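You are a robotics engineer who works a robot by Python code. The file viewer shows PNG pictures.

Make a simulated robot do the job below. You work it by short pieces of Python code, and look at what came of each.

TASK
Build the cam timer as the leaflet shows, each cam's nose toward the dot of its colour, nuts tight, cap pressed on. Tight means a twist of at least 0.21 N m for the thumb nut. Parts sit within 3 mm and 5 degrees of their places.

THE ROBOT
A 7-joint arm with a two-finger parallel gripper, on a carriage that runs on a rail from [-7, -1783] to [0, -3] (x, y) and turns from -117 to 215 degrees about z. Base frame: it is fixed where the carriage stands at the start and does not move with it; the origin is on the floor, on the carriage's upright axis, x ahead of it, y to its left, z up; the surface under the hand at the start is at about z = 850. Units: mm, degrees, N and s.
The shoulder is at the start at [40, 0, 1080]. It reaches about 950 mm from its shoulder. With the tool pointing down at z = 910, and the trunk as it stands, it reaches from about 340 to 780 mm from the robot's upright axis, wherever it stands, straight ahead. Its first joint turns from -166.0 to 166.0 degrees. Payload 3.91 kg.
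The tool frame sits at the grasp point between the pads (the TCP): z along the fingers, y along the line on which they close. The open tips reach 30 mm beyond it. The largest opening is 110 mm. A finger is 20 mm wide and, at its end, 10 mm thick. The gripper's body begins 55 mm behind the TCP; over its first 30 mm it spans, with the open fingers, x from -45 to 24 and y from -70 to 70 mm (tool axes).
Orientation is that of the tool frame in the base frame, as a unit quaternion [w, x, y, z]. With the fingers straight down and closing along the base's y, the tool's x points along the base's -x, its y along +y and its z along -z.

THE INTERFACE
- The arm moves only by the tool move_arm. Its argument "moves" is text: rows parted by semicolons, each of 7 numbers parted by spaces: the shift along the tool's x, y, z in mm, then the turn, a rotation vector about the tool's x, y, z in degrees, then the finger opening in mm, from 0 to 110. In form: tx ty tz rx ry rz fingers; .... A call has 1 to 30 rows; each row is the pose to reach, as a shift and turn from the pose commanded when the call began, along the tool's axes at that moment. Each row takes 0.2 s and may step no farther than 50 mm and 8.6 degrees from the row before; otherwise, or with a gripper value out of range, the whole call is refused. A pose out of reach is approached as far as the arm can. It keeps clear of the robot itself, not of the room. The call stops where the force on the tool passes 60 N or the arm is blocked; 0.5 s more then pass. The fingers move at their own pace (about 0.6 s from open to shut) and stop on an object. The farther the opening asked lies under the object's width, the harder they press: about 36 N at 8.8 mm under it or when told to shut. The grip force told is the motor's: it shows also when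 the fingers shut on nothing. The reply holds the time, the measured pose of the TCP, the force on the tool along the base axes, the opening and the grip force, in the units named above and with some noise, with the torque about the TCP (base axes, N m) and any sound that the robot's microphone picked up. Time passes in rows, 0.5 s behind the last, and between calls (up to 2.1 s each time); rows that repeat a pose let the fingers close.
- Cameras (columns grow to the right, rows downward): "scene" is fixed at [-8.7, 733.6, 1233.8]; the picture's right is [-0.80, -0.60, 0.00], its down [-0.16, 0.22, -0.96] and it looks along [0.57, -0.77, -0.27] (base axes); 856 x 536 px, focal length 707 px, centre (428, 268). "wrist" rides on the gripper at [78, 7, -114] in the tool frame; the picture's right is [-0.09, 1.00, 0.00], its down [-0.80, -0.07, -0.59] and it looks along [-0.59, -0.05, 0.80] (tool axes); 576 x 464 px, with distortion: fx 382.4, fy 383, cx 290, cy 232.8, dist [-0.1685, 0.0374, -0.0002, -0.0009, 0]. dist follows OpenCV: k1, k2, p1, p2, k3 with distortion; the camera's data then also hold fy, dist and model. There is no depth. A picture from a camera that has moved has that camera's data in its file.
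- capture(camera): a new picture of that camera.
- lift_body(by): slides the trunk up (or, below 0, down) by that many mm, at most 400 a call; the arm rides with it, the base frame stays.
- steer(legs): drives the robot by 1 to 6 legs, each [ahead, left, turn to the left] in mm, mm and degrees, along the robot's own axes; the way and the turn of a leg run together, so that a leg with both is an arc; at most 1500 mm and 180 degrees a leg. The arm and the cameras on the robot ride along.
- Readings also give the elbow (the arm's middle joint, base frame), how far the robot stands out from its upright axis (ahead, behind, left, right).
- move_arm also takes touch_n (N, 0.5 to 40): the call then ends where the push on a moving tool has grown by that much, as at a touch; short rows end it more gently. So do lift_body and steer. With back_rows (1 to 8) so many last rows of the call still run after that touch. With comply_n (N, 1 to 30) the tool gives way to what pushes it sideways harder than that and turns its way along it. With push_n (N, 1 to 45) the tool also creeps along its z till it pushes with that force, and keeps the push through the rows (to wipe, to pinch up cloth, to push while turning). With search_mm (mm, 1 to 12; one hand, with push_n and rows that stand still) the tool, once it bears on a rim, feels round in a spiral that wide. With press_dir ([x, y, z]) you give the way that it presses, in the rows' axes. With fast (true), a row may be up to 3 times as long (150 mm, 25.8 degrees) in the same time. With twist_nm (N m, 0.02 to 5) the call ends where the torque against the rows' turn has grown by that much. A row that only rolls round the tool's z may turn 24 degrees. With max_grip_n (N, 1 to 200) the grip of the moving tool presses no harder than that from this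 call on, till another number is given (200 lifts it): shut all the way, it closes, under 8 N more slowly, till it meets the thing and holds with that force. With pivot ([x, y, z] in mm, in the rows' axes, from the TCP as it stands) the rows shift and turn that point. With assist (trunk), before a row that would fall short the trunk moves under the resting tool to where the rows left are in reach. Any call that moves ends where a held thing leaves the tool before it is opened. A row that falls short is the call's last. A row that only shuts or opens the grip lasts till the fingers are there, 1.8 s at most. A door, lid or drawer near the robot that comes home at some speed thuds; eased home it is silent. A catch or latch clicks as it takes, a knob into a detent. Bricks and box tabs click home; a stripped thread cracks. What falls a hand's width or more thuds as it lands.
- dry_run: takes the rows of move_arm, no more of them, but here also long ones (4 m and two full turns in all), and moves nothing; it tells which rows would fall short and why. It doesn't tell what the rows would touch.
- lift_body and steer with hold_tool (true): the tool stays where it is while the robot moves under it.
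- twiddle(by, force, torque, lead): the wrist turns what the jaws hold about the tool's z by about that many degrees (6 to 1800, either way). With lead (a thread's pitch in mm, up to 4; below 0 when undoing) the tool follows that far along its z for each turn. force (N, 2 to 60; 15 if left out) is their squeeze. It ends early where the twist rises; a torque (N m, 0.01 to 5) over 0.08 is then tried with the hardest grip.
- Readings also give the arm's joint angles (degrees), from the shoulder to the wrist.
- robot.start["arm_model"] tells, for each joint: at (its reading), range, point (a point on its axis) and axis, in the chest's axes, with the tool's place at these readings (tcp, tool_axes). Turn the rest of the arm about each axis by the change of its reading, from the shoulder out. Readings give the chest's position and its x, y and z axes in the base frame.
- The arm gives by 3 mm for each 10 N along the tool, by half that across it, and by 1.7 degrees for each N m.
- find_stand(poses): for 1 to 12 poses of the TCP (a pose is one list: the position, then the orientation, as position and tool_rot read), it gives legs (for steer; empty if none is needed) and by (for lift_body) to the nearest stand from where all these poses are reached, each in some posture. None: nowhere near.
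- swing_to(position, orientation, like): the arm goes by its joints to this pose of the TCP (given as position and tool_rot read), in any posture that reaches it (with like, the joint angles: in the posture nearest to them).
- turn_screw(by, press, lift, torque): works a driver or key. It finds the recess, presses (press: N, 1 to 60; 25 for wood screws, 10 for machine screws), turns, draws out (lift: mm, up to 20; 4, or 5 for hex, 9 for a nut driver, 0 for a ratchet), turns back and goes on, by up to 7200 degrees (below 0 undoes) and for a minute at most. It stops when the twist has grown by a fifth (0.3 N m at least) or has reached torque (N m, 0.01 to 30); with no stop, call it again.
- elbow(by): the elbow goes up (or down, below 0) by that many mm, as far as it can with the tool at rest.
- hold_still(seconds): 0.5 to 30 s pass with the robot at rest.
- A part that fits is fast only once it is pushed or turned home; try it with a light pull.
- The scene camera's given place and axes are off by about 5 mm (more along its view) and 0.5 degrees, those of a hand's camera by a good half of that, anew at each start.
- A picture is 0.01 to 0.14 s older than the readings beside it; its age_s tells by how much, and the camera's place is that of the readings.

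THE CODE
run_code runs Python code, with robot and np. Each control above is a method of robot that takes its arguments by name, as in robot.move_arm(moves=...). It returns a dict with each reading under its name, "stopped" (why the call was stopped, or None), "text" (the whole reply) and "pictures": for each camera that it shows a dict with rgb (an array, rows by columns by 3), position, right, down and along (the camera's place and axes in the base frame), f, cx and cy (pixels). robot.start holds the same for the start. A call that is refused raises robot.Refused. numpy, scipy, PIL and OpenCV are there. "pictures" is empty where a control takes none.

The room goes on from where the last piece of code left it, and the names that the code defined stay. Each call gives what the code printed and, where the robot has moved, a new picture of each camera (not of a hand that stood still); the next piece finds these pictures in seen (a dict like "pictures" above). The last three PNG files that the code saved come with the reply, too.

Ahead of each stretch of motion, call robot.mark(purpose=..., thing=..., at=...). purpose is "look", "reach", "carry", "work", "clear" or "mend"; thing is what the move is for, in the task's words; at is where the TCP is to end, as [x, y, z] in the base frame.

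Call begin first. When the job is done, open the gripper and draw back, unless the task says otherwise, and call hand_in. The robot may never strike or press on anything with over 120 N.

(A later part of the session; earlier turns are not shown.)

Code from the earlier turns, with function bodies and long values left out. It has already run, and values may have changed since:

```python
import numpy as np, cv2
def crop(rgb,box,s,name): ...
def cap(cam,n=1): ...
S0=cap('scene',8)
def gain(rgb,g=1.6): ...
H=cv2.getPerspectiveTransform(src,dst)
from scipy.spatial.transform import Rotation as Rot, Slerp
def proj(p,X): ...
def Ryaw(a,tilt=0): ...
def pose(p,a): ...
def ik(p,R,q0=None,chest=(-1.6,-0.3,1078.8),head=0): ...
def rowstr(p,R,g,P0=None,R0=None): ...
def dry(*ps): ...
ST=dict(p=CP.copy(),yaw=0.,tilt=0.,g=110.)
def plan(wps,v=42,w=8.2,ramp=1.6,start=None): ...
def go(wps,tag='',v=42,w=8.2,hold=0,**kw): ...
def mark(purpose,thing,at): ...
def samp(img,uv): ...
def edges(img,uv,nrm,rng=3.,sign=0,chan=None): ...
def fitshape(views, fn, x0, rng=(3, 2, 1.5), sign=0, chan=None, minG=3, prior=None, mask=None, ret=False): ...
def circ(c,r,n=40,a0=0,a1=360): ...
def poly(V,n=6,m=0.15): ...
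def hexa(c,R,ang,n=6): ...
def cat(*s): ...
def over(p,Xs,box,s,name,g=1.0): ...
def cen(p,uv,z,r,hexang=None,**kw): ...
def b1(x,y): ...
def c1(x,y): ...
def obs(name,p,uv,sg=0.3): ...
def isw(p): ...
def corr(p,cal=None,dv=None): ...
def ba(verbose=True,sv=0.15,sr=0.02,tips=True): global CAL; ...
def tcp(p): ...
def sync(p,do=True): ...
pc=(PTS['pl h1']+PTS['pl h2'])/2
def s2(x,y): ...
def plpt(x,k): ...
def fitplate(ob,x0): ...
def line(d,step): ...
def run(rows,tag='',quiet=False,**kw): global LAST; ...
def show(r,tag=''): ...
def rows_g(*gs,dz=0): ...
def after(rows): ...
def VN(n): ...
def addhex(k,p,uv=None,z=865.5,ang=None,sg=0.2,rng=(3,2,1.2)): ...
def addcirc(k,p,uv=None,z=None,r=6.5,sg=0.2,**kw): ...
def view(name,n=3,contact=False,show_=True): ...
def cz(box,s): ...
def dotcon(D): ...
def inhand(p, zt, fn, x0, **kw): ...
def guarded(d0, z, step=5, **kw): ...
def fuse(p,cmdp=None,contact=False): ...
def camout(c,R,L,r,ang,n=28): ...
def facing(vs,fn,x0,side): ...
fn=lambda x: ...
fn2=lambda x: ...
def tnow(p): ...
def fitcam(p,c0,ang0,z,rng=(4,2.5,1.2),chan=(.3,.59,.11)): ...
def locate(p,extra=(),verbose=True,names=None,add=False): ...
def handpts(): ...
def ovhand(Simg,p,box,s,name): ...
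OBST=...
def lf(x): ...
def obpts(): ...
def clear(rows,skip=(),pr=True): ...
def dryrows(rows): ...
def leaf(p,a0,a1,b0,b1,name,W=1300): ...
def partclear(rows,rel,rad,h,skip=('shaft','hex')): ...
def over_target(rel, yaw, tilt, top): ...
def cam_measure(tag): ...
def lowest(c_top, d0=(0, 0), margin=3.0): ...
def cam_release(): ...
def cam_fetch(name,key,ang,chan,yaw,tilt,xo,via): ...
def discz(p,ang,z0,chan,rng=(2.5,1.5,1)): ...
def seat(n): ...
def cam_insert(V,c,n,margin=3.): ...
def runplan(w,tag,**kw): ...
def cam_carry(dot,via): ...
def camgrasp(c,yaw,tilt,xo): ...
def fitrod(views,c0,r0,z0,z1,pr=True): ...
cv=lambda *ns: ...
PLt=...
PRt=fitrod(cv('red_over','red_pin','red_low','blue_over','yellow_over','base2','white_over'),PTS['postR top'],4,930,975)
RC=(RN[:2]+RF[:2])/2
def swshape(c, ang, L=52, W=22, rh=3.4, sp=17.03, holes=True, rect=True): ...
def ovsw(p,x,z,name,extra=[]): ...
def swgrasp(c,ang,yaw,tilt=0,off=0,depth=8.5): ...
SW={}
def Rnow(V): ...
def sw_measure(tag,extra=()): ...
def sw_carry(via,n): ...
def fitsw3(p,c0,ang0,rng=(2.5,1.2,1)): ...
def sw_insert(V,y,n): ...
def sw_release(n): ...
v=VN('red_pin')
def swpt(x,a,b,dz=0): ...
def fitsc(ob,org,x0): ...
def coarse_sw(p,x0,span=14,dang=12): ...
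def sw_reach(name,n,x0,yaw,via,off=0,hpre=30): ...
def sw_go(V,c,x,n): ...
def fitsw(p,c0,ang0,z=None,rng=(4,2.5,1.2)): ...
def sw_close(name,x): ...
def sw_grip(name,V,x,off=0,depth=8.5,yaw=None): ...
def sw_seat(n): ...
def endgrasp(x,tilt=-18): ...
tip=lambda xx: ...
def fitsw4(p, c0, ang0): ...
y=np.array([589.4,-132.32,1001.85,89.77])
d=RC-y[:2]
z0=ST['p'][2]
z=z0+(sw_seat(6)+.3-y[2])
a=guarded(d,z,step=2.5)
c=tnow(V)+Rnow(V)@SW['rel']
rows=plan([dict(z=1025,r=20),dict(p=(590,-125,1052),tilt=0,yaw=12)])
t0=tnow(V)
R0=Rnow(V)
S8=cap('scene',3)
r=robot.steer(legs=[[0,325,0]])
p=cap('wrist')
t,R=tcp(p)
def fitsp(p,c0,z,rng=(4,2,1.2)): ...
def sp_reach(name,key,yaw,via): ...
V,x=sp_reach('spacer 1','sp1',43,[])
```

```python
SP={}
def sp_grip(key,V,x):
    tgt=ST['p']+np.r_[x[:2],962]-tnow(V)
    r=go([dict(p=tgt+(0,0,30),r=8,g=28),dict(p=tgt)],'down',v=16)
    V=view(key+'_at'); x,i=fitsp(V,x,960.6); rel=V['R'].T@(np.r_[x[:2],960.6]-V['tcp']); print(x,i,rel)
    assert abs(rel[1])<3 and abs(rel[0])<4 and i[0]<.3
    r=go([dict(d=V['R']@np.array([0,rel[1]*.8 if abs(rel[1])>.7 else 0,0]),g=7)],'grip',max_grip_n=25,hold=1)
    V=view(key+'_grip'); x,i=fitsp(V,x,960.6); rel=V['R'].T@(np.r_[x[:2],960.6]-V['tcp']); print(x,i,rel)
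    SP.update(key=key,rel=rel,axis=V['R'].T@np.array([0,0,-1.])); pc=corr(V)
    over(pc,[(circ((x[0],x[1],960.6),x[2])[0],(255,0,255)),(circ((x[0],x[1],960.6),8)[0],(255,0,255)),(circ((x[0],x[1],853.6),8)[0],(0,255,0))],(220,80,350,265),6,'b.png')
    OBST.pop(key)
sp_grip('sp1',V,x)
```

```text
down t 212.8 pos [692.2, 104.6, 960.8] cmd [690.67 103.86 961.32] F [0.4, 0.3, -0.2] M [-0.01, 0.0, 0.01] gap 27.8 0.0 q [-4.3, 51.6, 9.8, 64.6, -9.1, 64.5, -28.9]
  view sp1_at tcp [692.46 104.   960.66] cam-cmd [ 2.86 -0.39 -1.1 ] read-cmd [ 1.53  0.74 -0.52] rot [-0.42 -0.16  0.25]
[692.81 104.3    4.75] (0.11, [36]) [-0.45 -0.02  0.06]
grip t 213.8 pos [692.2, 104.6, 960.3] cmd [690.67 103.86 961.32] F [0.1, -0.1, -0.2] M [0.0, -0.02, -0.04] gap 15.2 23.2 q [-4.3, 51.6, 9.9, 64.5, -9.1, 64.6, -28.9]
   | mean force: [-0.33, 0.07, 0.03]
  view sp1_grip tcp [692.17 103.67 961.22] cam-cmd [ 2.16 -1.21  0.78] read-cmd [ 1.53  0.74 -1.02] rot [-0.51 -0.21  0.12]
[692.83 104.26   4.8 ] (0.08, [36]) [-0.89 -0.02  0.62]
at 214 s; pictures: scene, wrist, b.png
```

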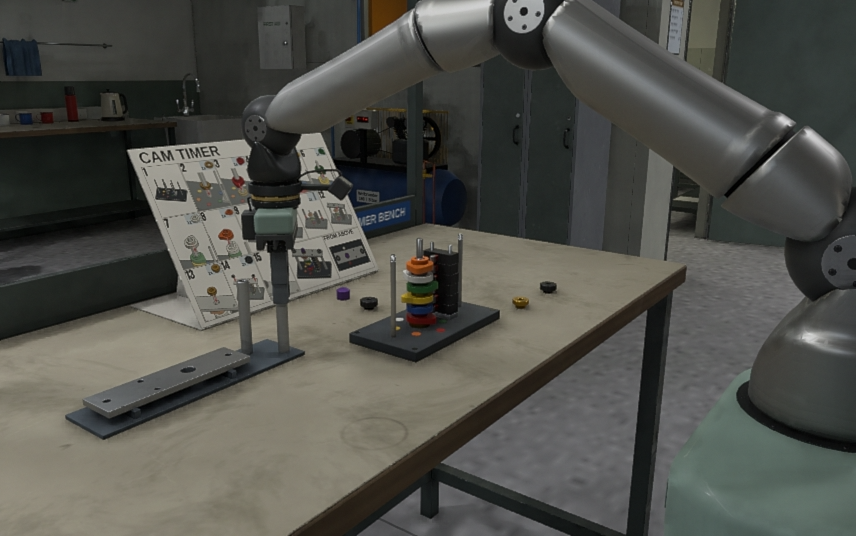

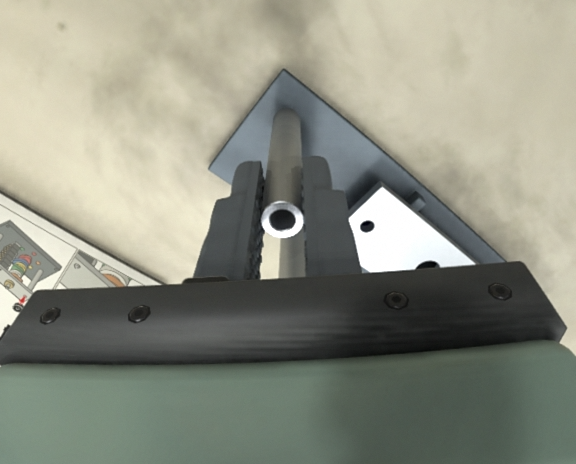

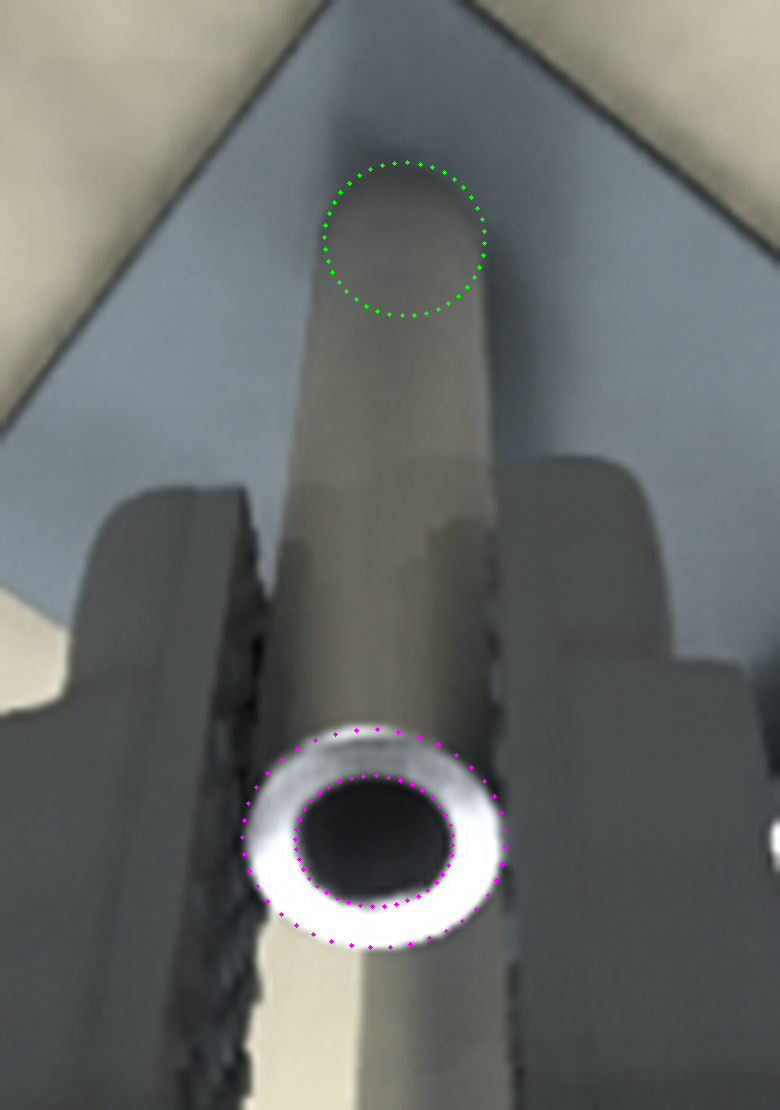

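```python
def sp_carry(post,name,yaw,via):
    T=np.r_[post[:2],994.5+107]-Ryaw(yaw)@SP['rel']
    rows=plan(via+[dict(p=T+(0,0,24),yaw=yaw,r=14),dict(p=T)]); b=clear(rows); partclear(rows,SP['rel'],8,107,()); d=dryrows(rows); print(len(rows),d)
    assert d.startswith('every') and min(v[0] for v in b.values())>5
    mark('carry',name,(T[0],T[1],975)); r=run(rows,'carry')
    V=view(SP['key']+'_over'); locate(V); S=cap('scene',5); return V,S
V,S9=sp_carry(PRt,'spacer 1 onto the right post',90,[dict(z=1020,r=25),dict(p=(660,-30,1128),yaw=68,r=70)])
def sp_show(V,S,post):
    t=tnow(V); top=t+Rnow(V)@SP['rel']; x,i=fitsp(V,top,top[2],rng=(2,1.2)); print('top',top,x,i)
    pc=corr(V); over(pc,[(circ((x[0],x[1],top[2]),8)[0],(255,0,255)),(circ((x[0],x[1],top[2]-107),8)[0],(0,255,0)),(circ((post[0],post[1],988),4,16)[0],(255,0,0)),(circ((post[0],post[1],866),4,16)[0],(255,0,0))],(240,30,340,245),6,'a.png',1.2)
    c=corr(S0); c['rgb']=S['rgb']; u=proj(c,(post[0],post[1],1000))[0].astype(int)
    over(c,[(circ((x[0],x[1],top[2]-107),8,20)[0],(0,255,0)),(circ((post[0],post[1],988),4,10)[0],(255,0,0))],(u[0]-30,u[1]-50,u[0]+30,u[1]+30),14,'b.png',2.2)
    return top,x
top,x=sp_show(V,S9,PRt)
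```

```text
clearance {'sp2': (33.3, 'f2', 0)}
  part clearance {'shaft': 37.5, 'postR': 6.5, 'rodf': 37.4, 'sp2': 34.4}
12 every row is in reach
carry t 216.6 pos [588.5, -184.8, 1103.4] cmd [ 589.28 -184.64 1102.12] F [-0.4, 0.0, 0.2] M [0.0, 0.04, -0.01] gap 15.2 22.8 q [30.3, 31.6, 18.3, 78.1, -9.9, 71.8, -101.8]
  view sp1_over tcp [ 589.45 -185.09 1103.08] cam-cmd [ 1.19 -0.93  1.07] read-cmd [-0.78 -0.16  1.28] rot [ 0.05 -0.15  0.17]
  located sp1_over ['red', 'scrC', 'scrD', 'nut2'] dv [ 0.03 -0.19 -0.04 -0.02 -0.01 -0.01] rms 0.34 tcp [ 589.47 -185.28 1103.04] err [ 0.19 -0.63  0.92]
top [ 589.49 -184.39 1102.42] [ 589.53 -184.36    4.89] (0.06, [33])
at 217 s; pictures: scene, wrist, a.png, b.png
```

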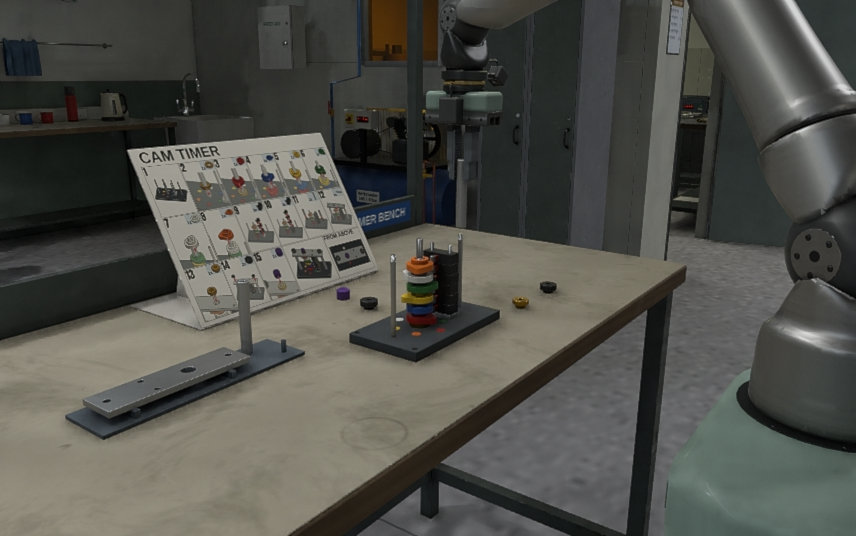

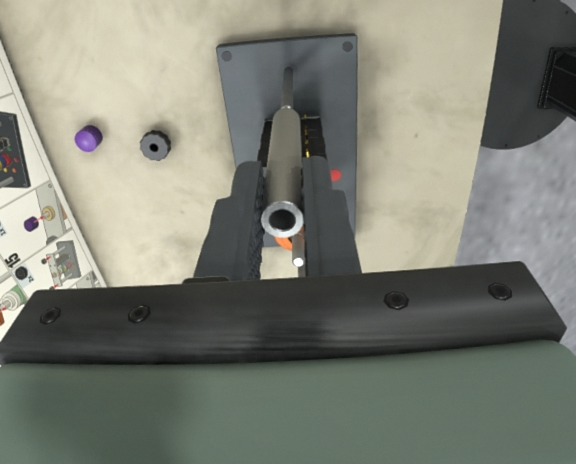

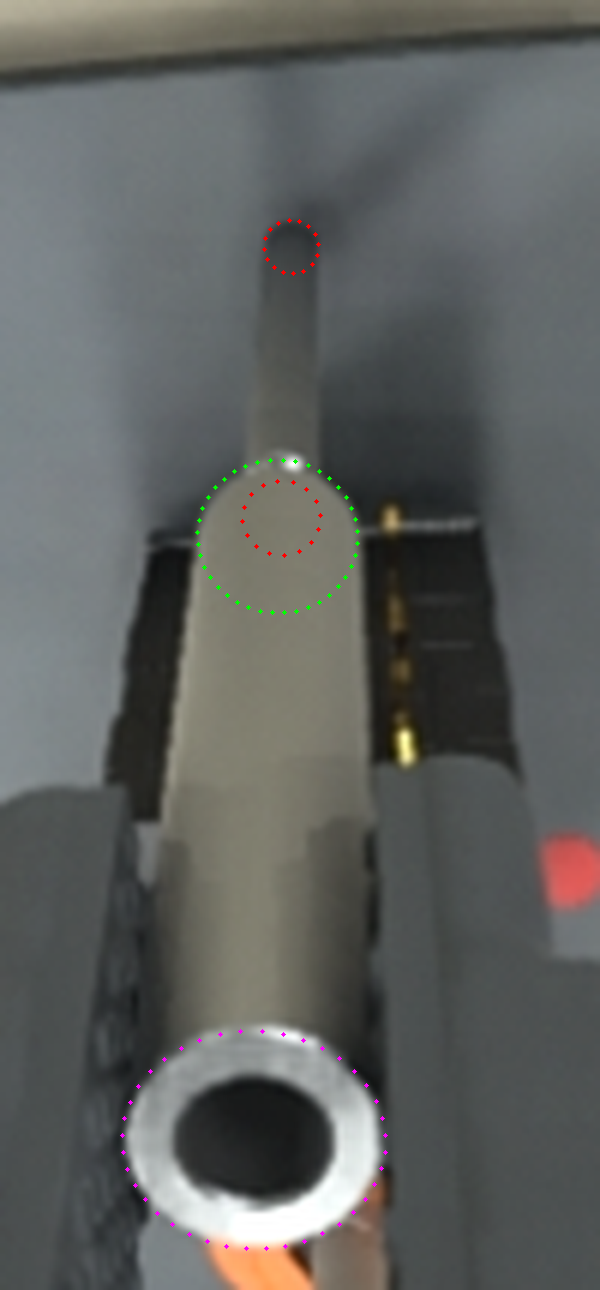

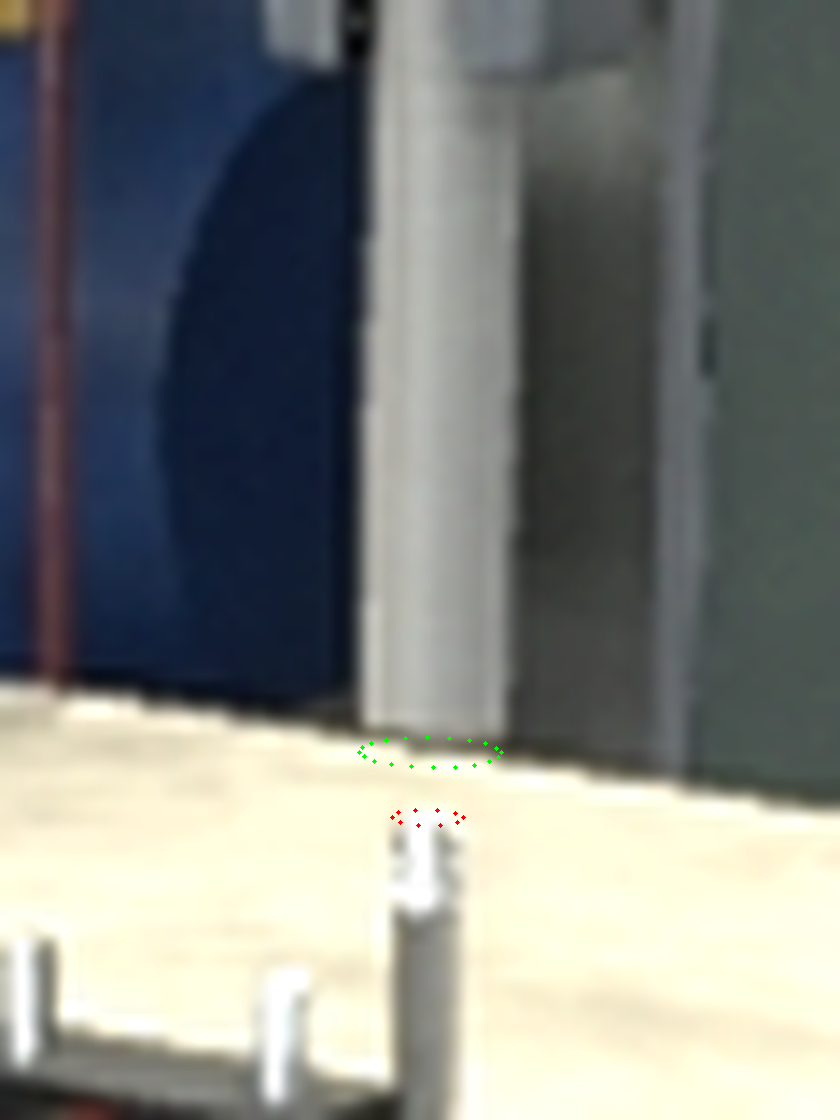

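```python
def siloff(p,c0,c1,r,rng=2.5,n=14):
    # sideways offset (mm) of a cylinder's outline from the axis c0..c1, and the sideways direction
    C=np.linspace(c0,c1,n); d=C[0][:2]-p['position'][:2]; d/=np.linalg.norm(d); nn=np.array([-d[1],d[0],0]); o=[]
    for sg in(1,-1):
        X=C+sg*r*nn; uv=proj(p,X); t=proj(p,X+(0,0,.1))-uv; m=np.c_[t[:,1],-t[:,0]]; m/=np.linalg.norm(m,axis=1,keepdims=True)
        k=((proj(p,X+nn*.1)-uv)*m).sum(1)*10; e,g=edges(p['rgb'],uv,m,rng); o.append(np.where(g>2,((e-uv)*m).sum(1)/k,np.nan))
    return (o[0]+o[1])/2,(o[0]-o[1])/2,nn[:2]
def sp_offset(V,S,post,top,x):
    c=corr(S0); c['rgb']=S['rgb']; pc=corr(V); A=[];b=[]; L=104
    for p,zs,zp,rg in((c,(top[2]-L+4,top[2]-L+45),(935,974),1.5),(pc,(top[2]-L+3,top[2]-L+40),(915,972),2.5)):
        a,w,nn=siloff(p,np.r_[x[:2],zs[0]],np.r_[x[:2],zs[1]],8,rg); a2,w2,_=siloff(p,np.r_[post[:2],zp[0]],np.r_[post[:2],zp[1]],4,rg)
        print(p['name'],nn,'\n spacer',a,np.nanmedian(w).round(2),'\n post',a2,np.nanmedian(w2).round(2)); A.append(nn); b.append(np.nanmedian(a)-np.nanmedian(a2))
    e=np.linalg.solve(A,b); xb,i=fitshape([pc],lambda y:circ((y[0],y[1],top[2]-L),8,24,ST['yaw']+180-100,ST['yaw']+180+100),x[:2],rng=(2,1.2),minG=1.5)
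    print('by outlines',post[:2]-x[:2]-e,'by lower rim',post[:2]-xb,i,'if plumb',post[:2]-x[:2]); return post[:2]-x[:2]-e,post[:2]-xb
d1,d2=sp_offset(V,S9,PRt,top,x)
```

```text
scene [0.84 0.55] 
 spacer [-0.22 -0.26 -0.17 -0.13 -0.16 -0.1  -0.27 -0.32 -0.23 -0.31 -0.22 -0.36 -0.34 -0.29] 0.45 
 post [-0.16 -0.28 -0.56 -0.63 -0.68 -0.61 -0.59  0.04 -0.12 -0.08 -0.    0.   -0.    0.04] -0.62
sp1_over [-0.99  0.13] 
 spacer [0.16 0.09 0.1  0.11 0.1  0.05 0.03 0.1  0.09 0.06 0.08 0.11 0.12 0.06] 0.2 
 post [-0.28 -0.32 -0.22 -0.08  0.58  0.46  0.55  0.52  0.51  0.5  -0.27 -0.2    nan   nan] -0.14
by outlines [-0.29  0.89] by lower rim [-0.04  0.84] (0.15, [23]) if plumb [-0.23  0.6 ]
at 217 s; pictures: none, as the robot has not moved
```

```python
def sp_insert(d,top):
    z0=ST['p'][2]; z=z0+(970.6-top[2]); z1=z0-(top[2]-104-988)-5
    a=guarded(d,z1,step=2.6); b=guarded(d,z+4,step=6); b=b[b[:,2]<z1-2]; e=guarded(d,z)[-1:]
    r=run(np.vstack([a,b,e]),'slide',touch_n=6)
    V=view(SP['key']+'_low',contact=bool(r['stopped']),show_=False); locate(V); c=tnow(V)+Rnow(V)@SP['rel']; print('  top of spacer',c); return r,V,c
r,V,c=sp_insert((-0.2,0.8),top)
```

```text
slide t 223.0 pos [590.8, -185.1, 971.8] cmd [ 589.08 -183.84  970.3 ] F [-2.4, 3.1, 0.7] M [0.01, 0.03, 0.02] gap 15.2 23.1 q [29.4, 39.2, 16.5, 87.4, -12.6, 55.1, -99.6]
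  located sp1_low ['scrC', 'scrD', 'nut2'] dv [-0.25  0.37 -0.14  0.02  0.05 -0.08] rms 0.80 tcp [ 589.94 -184.32  971.41] err [ 0.86 -0.47  1.11]
  top of spacer [ 589.96 -183.43  970.79]
at 223 s; pictures: scene, wrist
```

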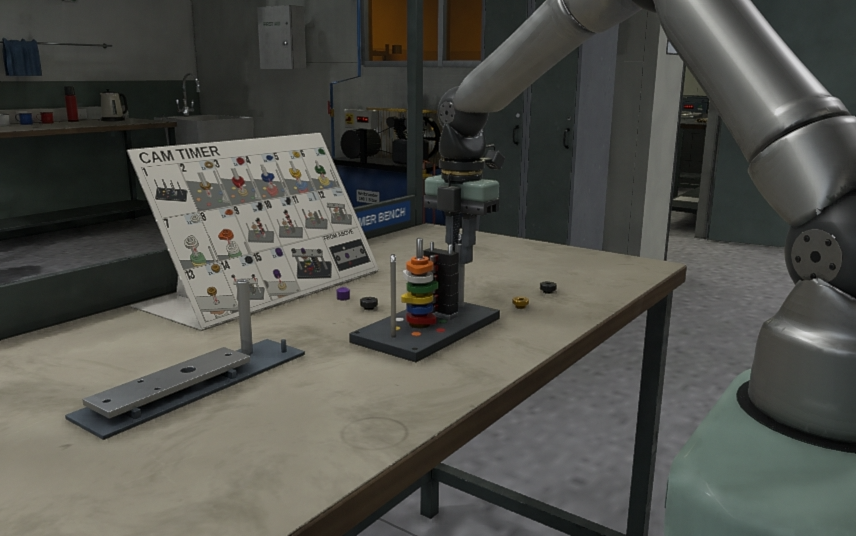

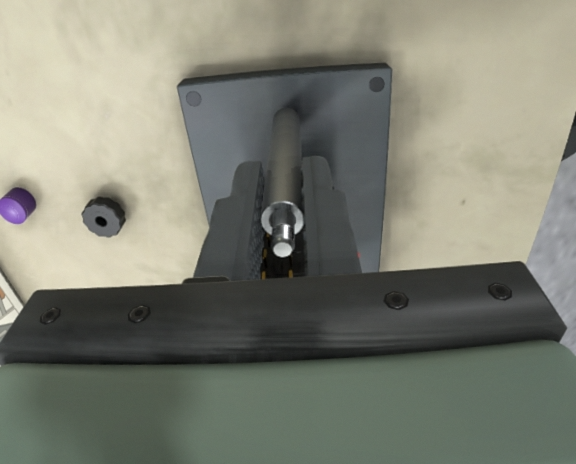

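```python
def sp_release(name,post):
    mark('clear',name,(ST['p'][0],ST['p'][1],1045))
    r=run(rows_g(19,30),'release',quiet=True); V=view(SP['key']+'_rel',show_=False); locate(V); pc=corr(V)
    f=lambda y:circ((post[0]+y[0],post[1]+y[1],y[2]),8,24,ST['yaw']+180-120,ST['yaw']+180+120)
    y,i=fitshape([pc],f,[0,0,970.3],rng=(2,1.2),prior=[1,1,0]); print('spacer top',y,i)
    over(pc,[(f(y)[0],(255,0,255)),(circ((post[0],post[1],866.2),8)[0],(0,255,0)),(circ((post[0],post[1],988),3.2,16)[0],(255,0,0))],(235,95,335,270),6,'c.png',1.2)
sp_release('spacer 1',PRt)
V,x=sp_reach('spacer 2','sp2',90,[dict(z=1060,r=24),dict(p=(680,-20,1050),r=60)])
sp_grip('sp2',V,x)
def sp_carry(post,name,yaw,via):
    T=np.r_[post[:2],994+104]-Ryaw(yaw)@SP['rel']
    rows=plan(via+[dict(p=T+(0,0,24),yaw=yaw,r=14),dict(p=T)]); b=clear(rows); partclear(rows,SP['rel'],8,104,()); d=dryrows(rows); print(len(rows),d)
    assert d.startswith('every') and min(v[0] for v in b.values())>5
    mark('carry',name,(T[0],T[1],971)); r=run(rows,'carry')
    V=view(SP['key']+'_over'); locate(V); S=cap('scene',5); return V,S
V,S9=sp_carry(PLt,'spacer 2 onto the left post',90,[dict(z=1010,r=22),dict(p=(660,60,1122),r=60)])
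top,x=sp_show(V,S9,PLt); d1,d2=sp_offset(V,S9,PLt,top,x)
```

```text
located sp1_rel ['scrC', 'scrD', 'nut2'] dv [-0.19  0.35 -0.02  0.02  0.05 -0.08] rms 0.73 tcp [ 590.33 -184.65  971.92] err [ 1.25 -0.81  1.62]
spacer top [  0.7    0.96 968.46] (0.17, [20])
  clearance {'shaft': (32.3, 'f1', 4), 'postR': (10.8, 'f2', 0), 'rodn': (39.2, 'f1b', 0), 'rodf': (39.1, 'f2b', 0), 'sp2': (13.8, 'f1', 11)}
13 every row is in reach
to spacer t 227.1 pos [729.9, 137.7, 1000.7] cmd [ 728.6  138.6 1002. ] F [-0.2, 0.6, 0.1] M [0.01, -0.02, 0.0] gap 31.6 0.1 q [-5.4, 59.4, 17.3, 43.6, -15.3, 78.7, -72.8]
  view sp2_pre tcp [ 729.92  137.74 1000.73] cam-cmd [ 1.92 -1.2  -1.81] read-cmd [ 1.3 -0.9 -1.3] rot [-0.06  0.15  0.2 ]
[729.2  138.6    4.73] (0.08, [36]) [728.6 138.6 960.6]
down t 228.3 pos [729.0, 138.5, 963.6] cmd [727.88 139.46 963.27] F [0.6, -0.5, -0.8] M [0.0, -0.03, -0.03] gap 28.6 0.0 q [-5.1, 60.8, 17.0, 47.1, -15.5, 73.9, -72.3]
  view sp2_at tcp [728.92 138.35 963.07] cam-cmd [ 1.43 -1.76 -0.82] read-cmd [ 1.12 -0.96  0.33] rot [-0.1   0.13  0.02]
[729.13 139.12   4.83] (0.07, [33]) [-0.77 -0.21  2.47]
grip t 229.5 pos [728.9, 138.5, 963.7] cmd [727.88 139.46 963.27] F [0.4, 0.0, -1.0] M [0.01, 0.02, 0.0] gap 15.3 23.0 q [-5.1, 60.8, 17.0, 47.1, -15.5, 73.9, -72.3]
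   | mean force: [0.08, 0.21, -0.11]
  view sp2_grip tcp [728.89 138.32 963.12] cam-cmd [ 1.45 -1.83 -0.8 ] read-cmd [ 1.02 -0.96  0.43] rot [-0.09  0.13  0.01]
[728.83 139.11   4.85] (0.08, [32]) [-0.79  0.06  2.52]
  clearance {}
  part clearance {'postL': 6.0, 'stack': 34.4}
10 every row is in reach
carry t 232.0 pos [588.2, -14.9, 1101.3] cmd [ 590.43  -14.33 1100.52] F [-0.6, -0.1, -0.1] M [-0.03, -0.01, -0.03] gap 15.3 23.6 q [14.5, 27.1, 18.8, 85.6, -9.3, 68.9, -84.5]
  view sp2_over tcp [ 589.49  -14.78 1101.54] cam-cmd [-0.06 -0.53  1.72] read-cmd [-2.23 -0.57  0.78] rot [-0.19  0.04  0.11]
  located sp2_over ['yellow', 'scrA', 'scrB'] dv [-0.09  0.39  0.25  0.06  0.01  0.01] rms 0.45 tcp [ 589.41  -14.39 1101.78] err [-1.02 -0.06  1.27]
top [ 589.34  -13.61 1099.27] [589.34 -13.42   4.86] (0.07, [32])
scene [0.78 0.63] 
 spacer [-0.26 -0.27 -0.3  -0.21  0.87 -0.3  -0.1   0.17 -0.47 -0.53 -0.57 -0.51   nan  0.02] -0.09 
 post [-0.42 -0.44 -0.45 -0.48 -0.46 -0.28 -0.27 -0.3  -0.33 -0.32 -0.32 -0.36 -0.2  -0.21] -0.21
sp2_over [-0.99  0.12] 
 spacer [-0.    0.05  0.06  0.06 -0.03 -0.03  0.01  0.05  0.    0.    0.03  0.07 -0.01 -0.01] 0.0 
 post [0.22 0.23 0.25 0.28 0.28 0.2  0.17 0.21 0.25 0.22 0.2  0.15 0.16 0.8 ] -0.1
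by outlines [0.83 0.04] by lower rim [1.08 0.16] (0.09, [22]) if plumb [ 1.03 -0.12]
at 232 s; pictures: scene, wrist, c.png, a.png, b.png
```

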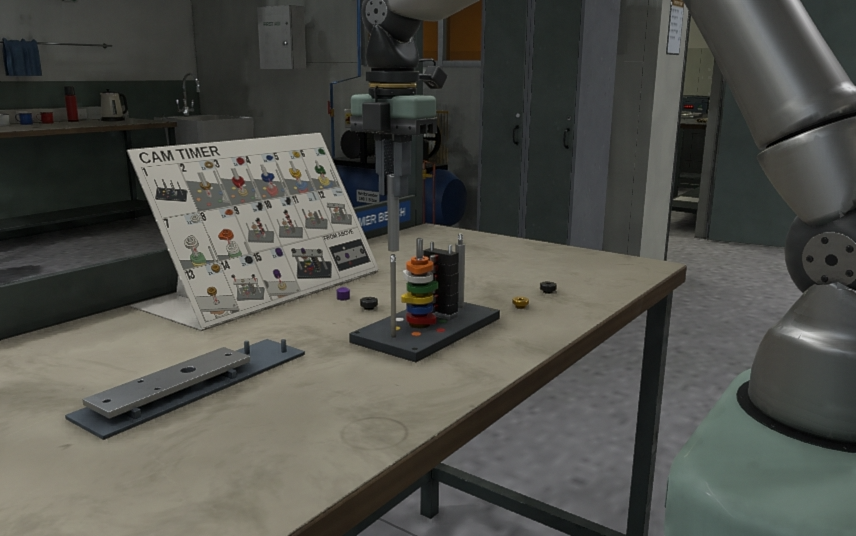

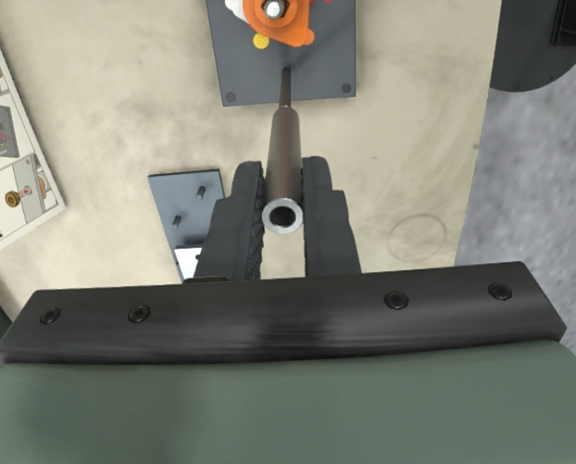

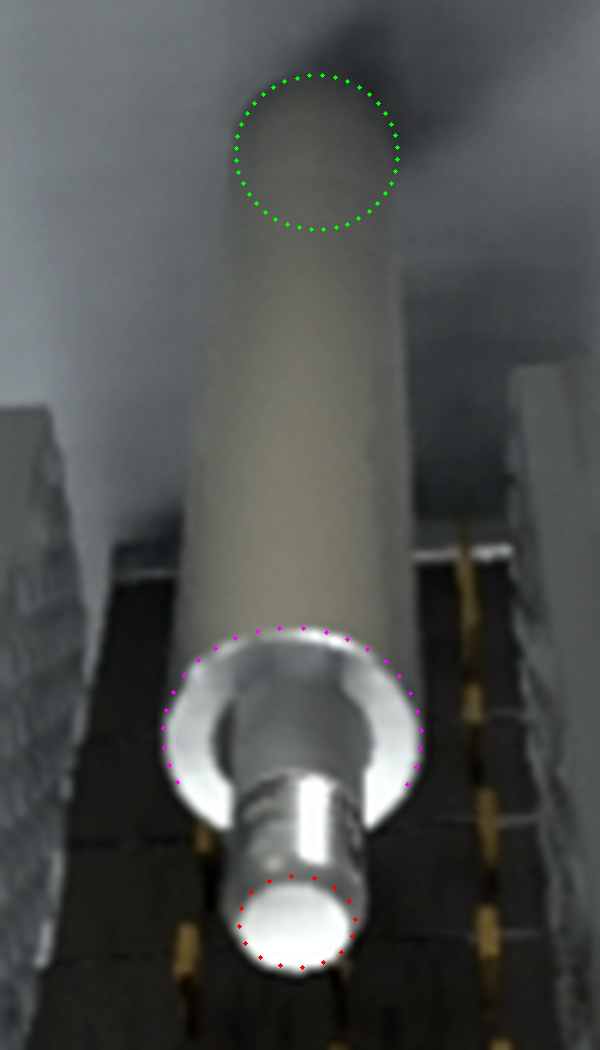

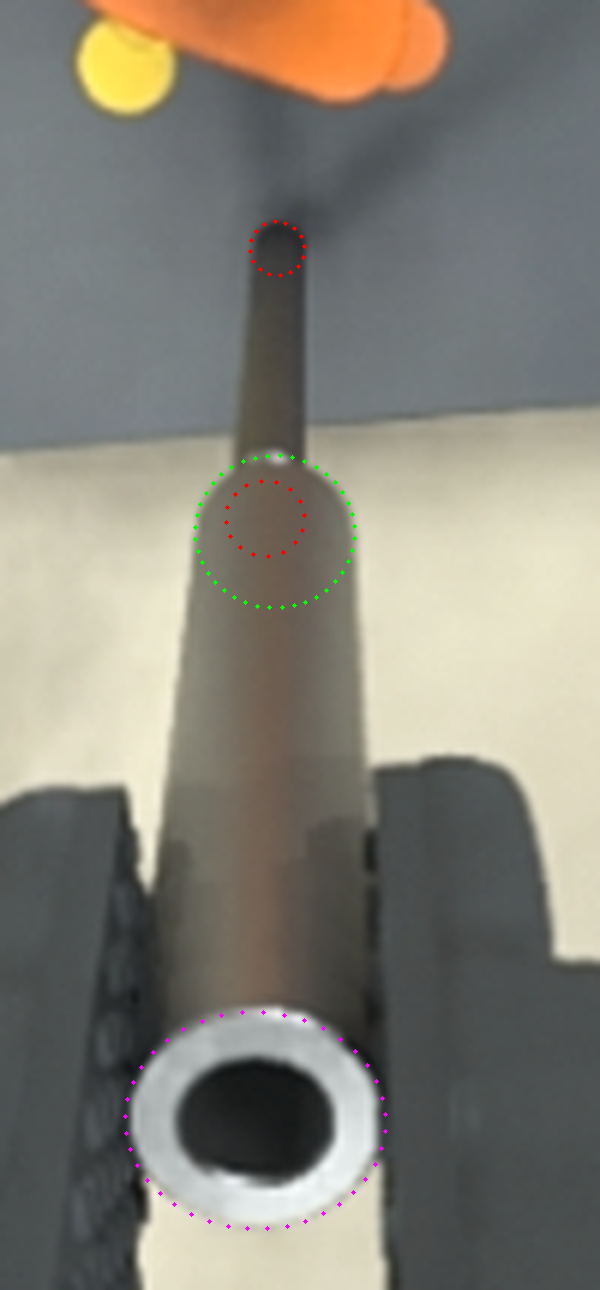

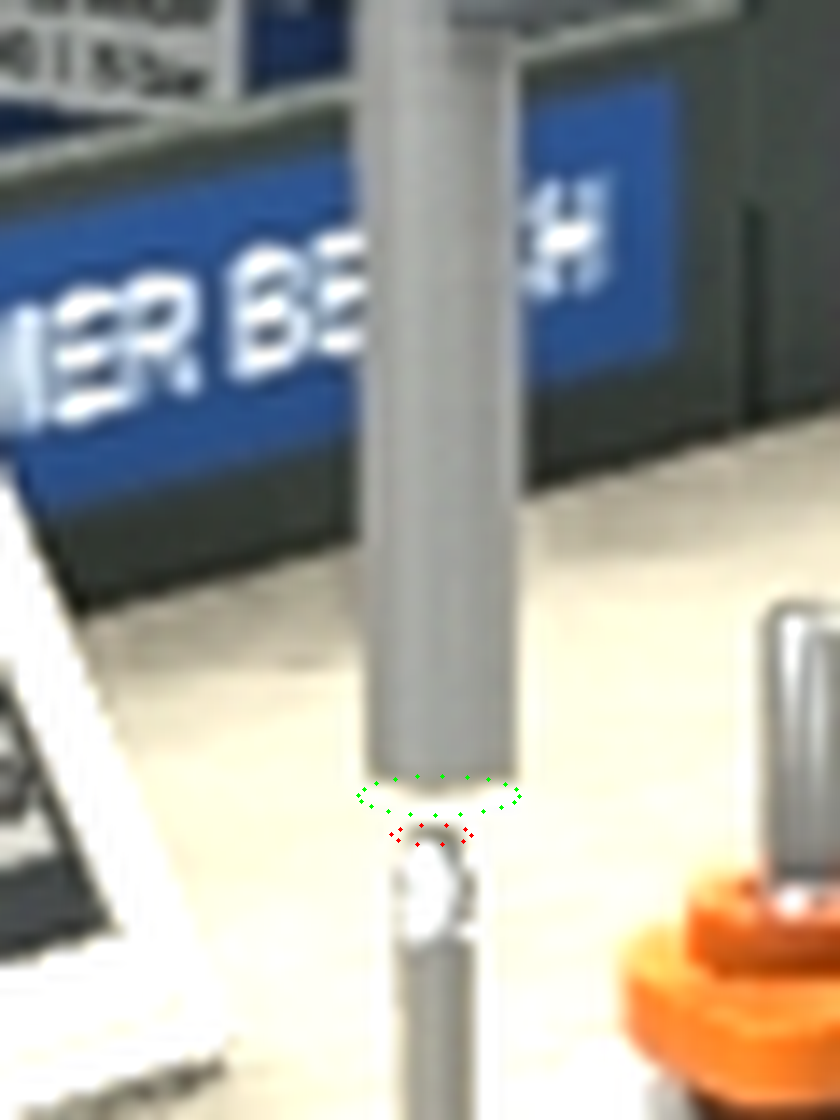

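```python
r,V,c=sp_insert((0.9,0.05),top)
assert c[2]<973
sp_release('spacer 2',PLt)
# plate on the rack, from the picture after the last drive
v=VN('post_steer2'); pc=corr(v)
H={k:cen(pc,np.array(uv),870,r_,rng=(2,1.2),sign=1)[1] for k,uv,r_ in(('h1',(256,214.5),4.6),('h2',(431,234),4.6),('s2',(384.5,213),3.7))}; print(H)
pcn=(H['h1'][:2]+H['h2'][:2])/2; pang=np.degrees(np.arctan2(*(H['h2'][:2]-H['h1'][:2])[::-1])); print(pcn,pang)
```

```text
slide t 233.5 pos [592.1, -14.8, 1094.9] cmd [ 591.33  -14.28 1096.65] F [0.4, -0.6, -0.3] M [0.0, 0.0, -0.02] gap 15.3 23.3 q [14.3, 27.8, 18.8, 85.6, -9.5, 68.2, -84.3]
   | stopped in row 5: the force on the tool changed by as much as was asked; the commanded pose now lies on the row's line, as far along as the tool got
  located sp2_low ['yellow', 'scrA', 'scrB'] dv [-0.21  0.18 -0.05  0.02  0.02  0.  ] rms 0.21 tcp [ 592.52  -14.08 1095.73] err [ 1.19  0.2  -0.92]
  top of spacer [ 592.46  -13.3  1093.21]
Traceback (most recent call last):
  File "code70", line 3, in <module>
    assert c[2]<973
           ^^^^^^^^
AssertionError
at 234 s; pictures: scene, wrist
```

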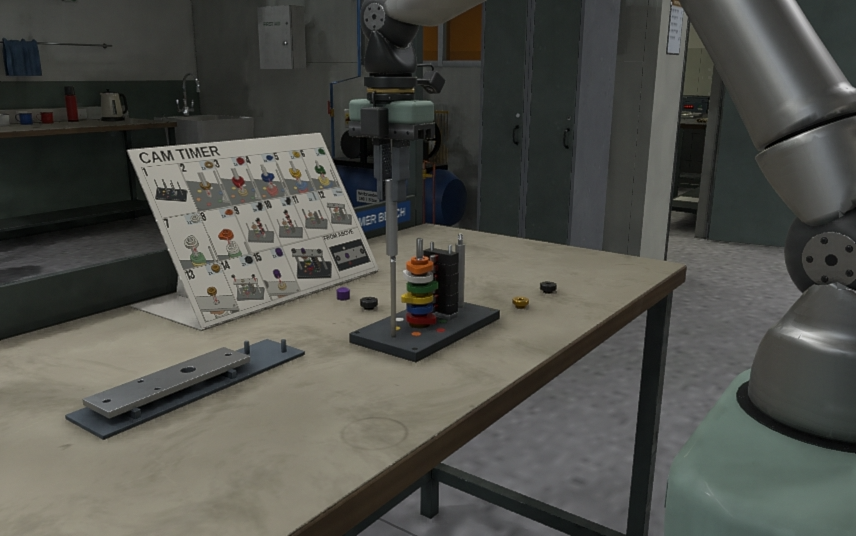

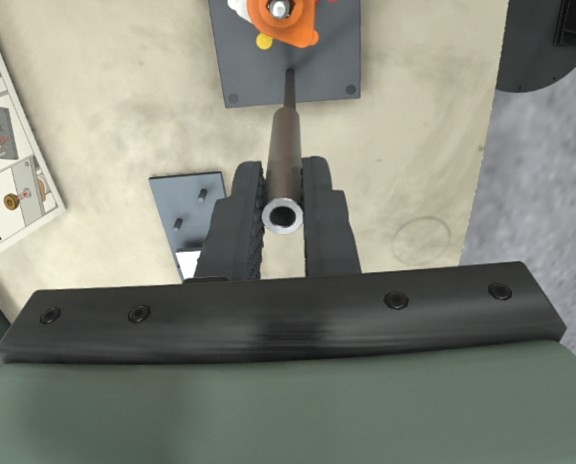

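```python
S9=cap('scene',5); top,x=sp_show(V,S9,PLt); d1,d2=sp_offset(V,S9,PLt,top,x)
d=(d1+d2)/2
mark('mend','spacer 2 (rim on the post; centre it)',(590.4,-14.3,1096))
r=run(line((d[0]*.85,d[1]*.85,0.6),1.2),'shift')
V=view('sp2_over2'); locate(V); S9=cap('scene',5); top,x=sp_show(V,S9,PLt); d1,d2=sp_offset(V,S9,PLt,top,x)
```

```text
top [ 592.46  -13.3  1093.21] [592.37 -13.22   4.85] (0.06, [32])
scene [0.78 0.63] 
 spacer [-0.58 -0.6  -0.63 -0.56 -0.3   0.27 -0.54 -0.38 -0.26 -0.42 -0.75 -0.74 -0.62 -0.59] 0.1 
 post [-0.41 -0.43 -0.45 -0.47 -0.45 -0.26 -0.27 -0.28 -0.32 -0.29 -0.31 -0.35 -0.21 -0.21] -0.2
sp2_low [-0.99  0.12] 
 spacer [0.25 0.19 0.18 0.22 0.23 0.22 0.17 0.16 0.17 0.18 0.08 0.1  0.16 0.13] -0.02 
 post [0.15 0.15 0.14 0.17 0.15 0.23 0.24 0.23 0.21 0.25 0.21 0.11  nan  nan] -0.08
by outlines [-1.97  0.04] by lower rim [-1.72  0.11] (0.09, [23]) if plumb [-2.   -0.32]
shift t 234.2 pos [589.8, -14.3, 1095.9] cmd [ 589.76  -14.21 1097.25] F [0.7, -0.3, -0.3] M [-0.01, 0.01, 0.0] gap 15.3 22.8 q [14.5, 27.5, 18.8, 85.9, -9.4, 68.1, -84.5]
  view sp2_over2 tcp [ 590.42  -14.61 1096.38] cam-cmd [ 1.58 -0.88 -0.79] read-cmd [ 0.04 -0.09 -1.35] rot [-0.11 -0.03  0.16]
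  located sp2_over2 ['yellow', 'scrA', 'scrB'] dv [ 0.05 -0.5  -0.07 -0.06 -0.01 -0.01] rms 0.30 tcp [ 590.47  -15.11 1096.31] err [ 0.71 -0.89 -0.94]
top [ 590.42  -14.32 1093.79] [590.4  -14.46   4.85] (0.06, [32])
scene [0.78 0.63] 
 spacer [-0.41 -0.42 -0.43 -0.44 -0.47 -0.38  0.72 -0.03 -0.35 -0.56 -0.69 -0.54 -0.41 -0.4 ] -0.1 
 post [-0.4  -0.44 -0.46 -0.49 -0.46 -0.29 -0.26 -0.26 -0.31 -0.28 -0.3  -0.37 -0.2  -0.2 ] -0.19
sp2_over2 [-0.99  0.12] 
 spacer [ 0.1   0.06  0.05  0.08  0.12  0.1   0.05  0.07  0.08  0.08 -0.01  0.03  0.07  0.06] -0.02 
 post [0.25 0.26 0.29 0.3  0.34 0.33 0.25 0.24 0.25 0.29 0.27 0.19 0.    nan] -0.15
by outlines [-0.17  1.28] by lower rim [0.11 1.3 ] (0.09, [24]) if plumb [-0.03  0.93]
at 234 s; pictures: scene, wrist, a.png, b.png
```

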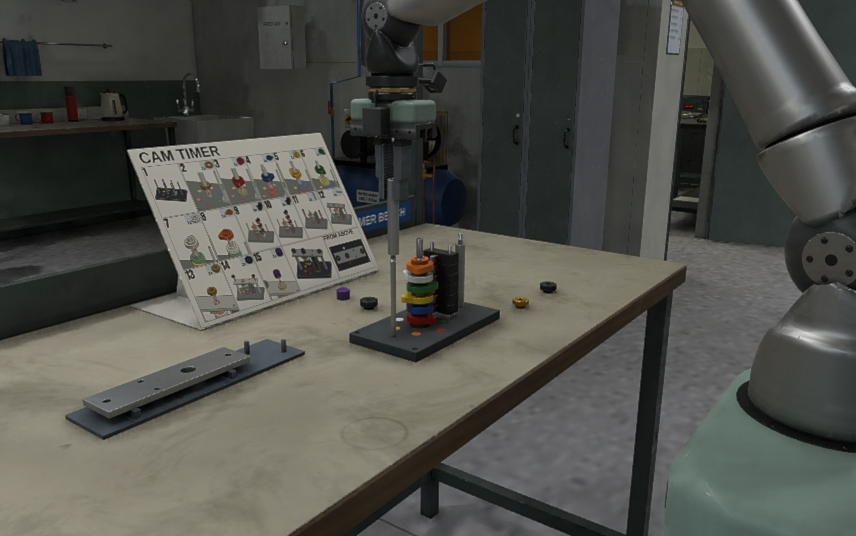

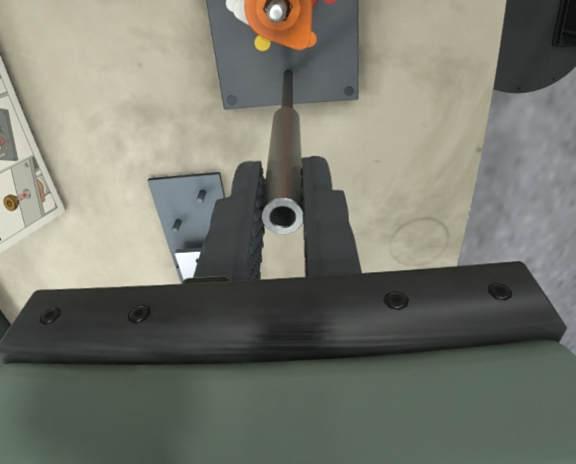

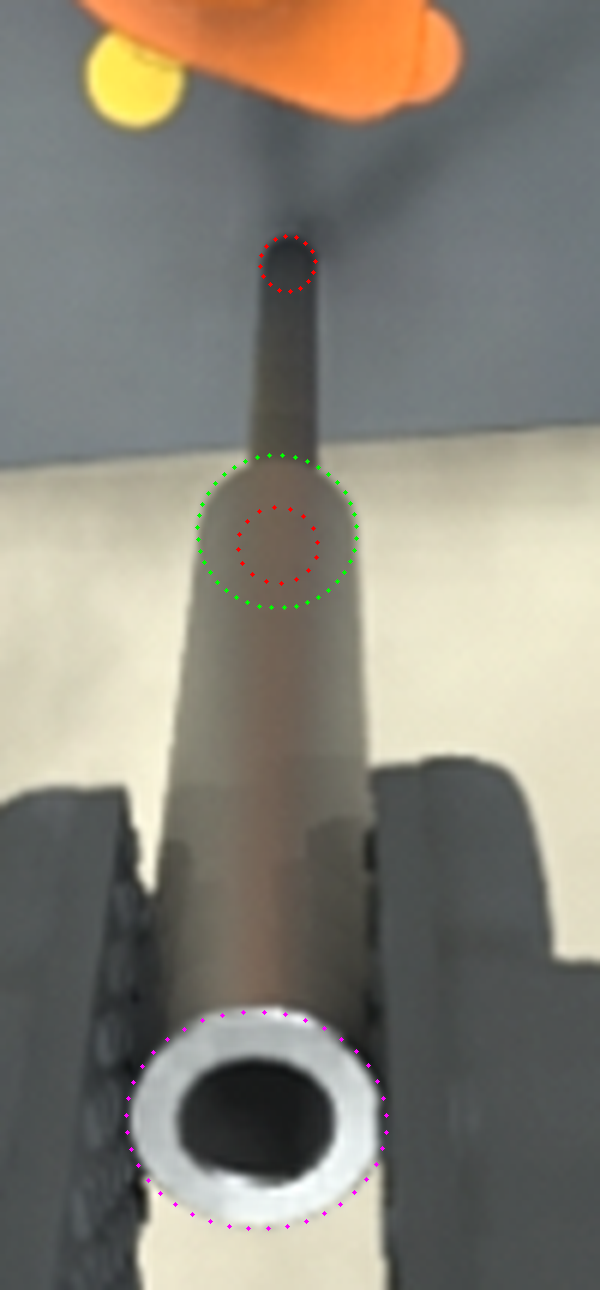

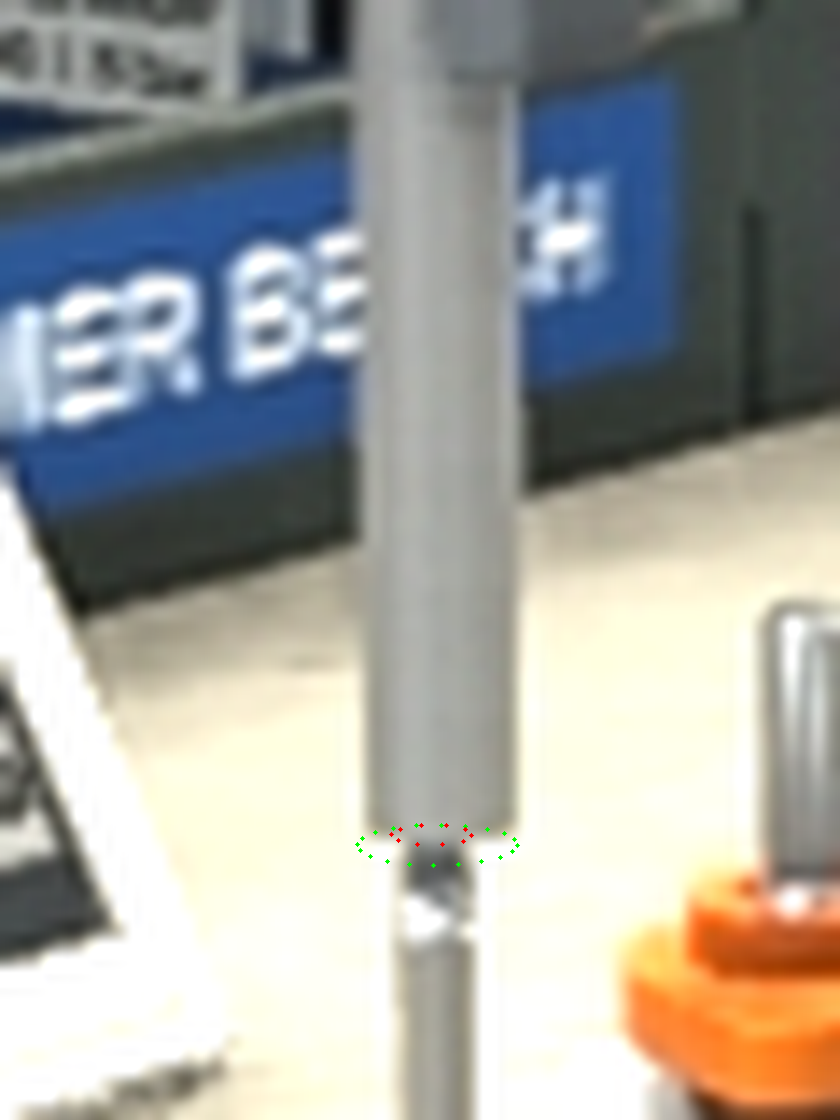

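```python
mark('carry','spacer 2 onto the left post',(590,-13.5,973))
z0=ST['p'][2]; z=z0+(970.9-top[2]); d=(0,1.0)
a=np.vstack([guarded(d,z0-0.3),guarded(d,z0-6,step=2)]); b=guarded(d,z+4,step=6); b=b[b[:,2]<z0-8]; e=guarded(d,z)[-1:]
r=run(np.vstack([a,b,e]),'slide',touch_n=7)
V=view('sp2_low2',contact=bool(r['stopped']),show_=False); locate(V); c=tnow(V)+Rnow(V)@SP['rel']; print('  top of spacer',c)
```

```text
slide t 240.1 pos [589.9, -15.0, 973.4] cmd [589.76 -13.21 974.36] F [-0.6, -0.1, -1.1] M [-0.02, -0.01, 0.02] gap 15.3 23.6 q [13.3, 35.4, 16.9, 94.1, -12.5, 52.4, -82.0]
  located sp2_low2 ['scrA', 'scrB'] dv [ 0.32  0.   -0.1  -0.   -0.03 -0.01] rms 0.12 tcp [590.69 -14.42 973.19] err [ 0.93 -1.21 -1.17]
  top of spacer [590.63 -13.64 970.67]
at 240 s; pictures: scene, wrist
```

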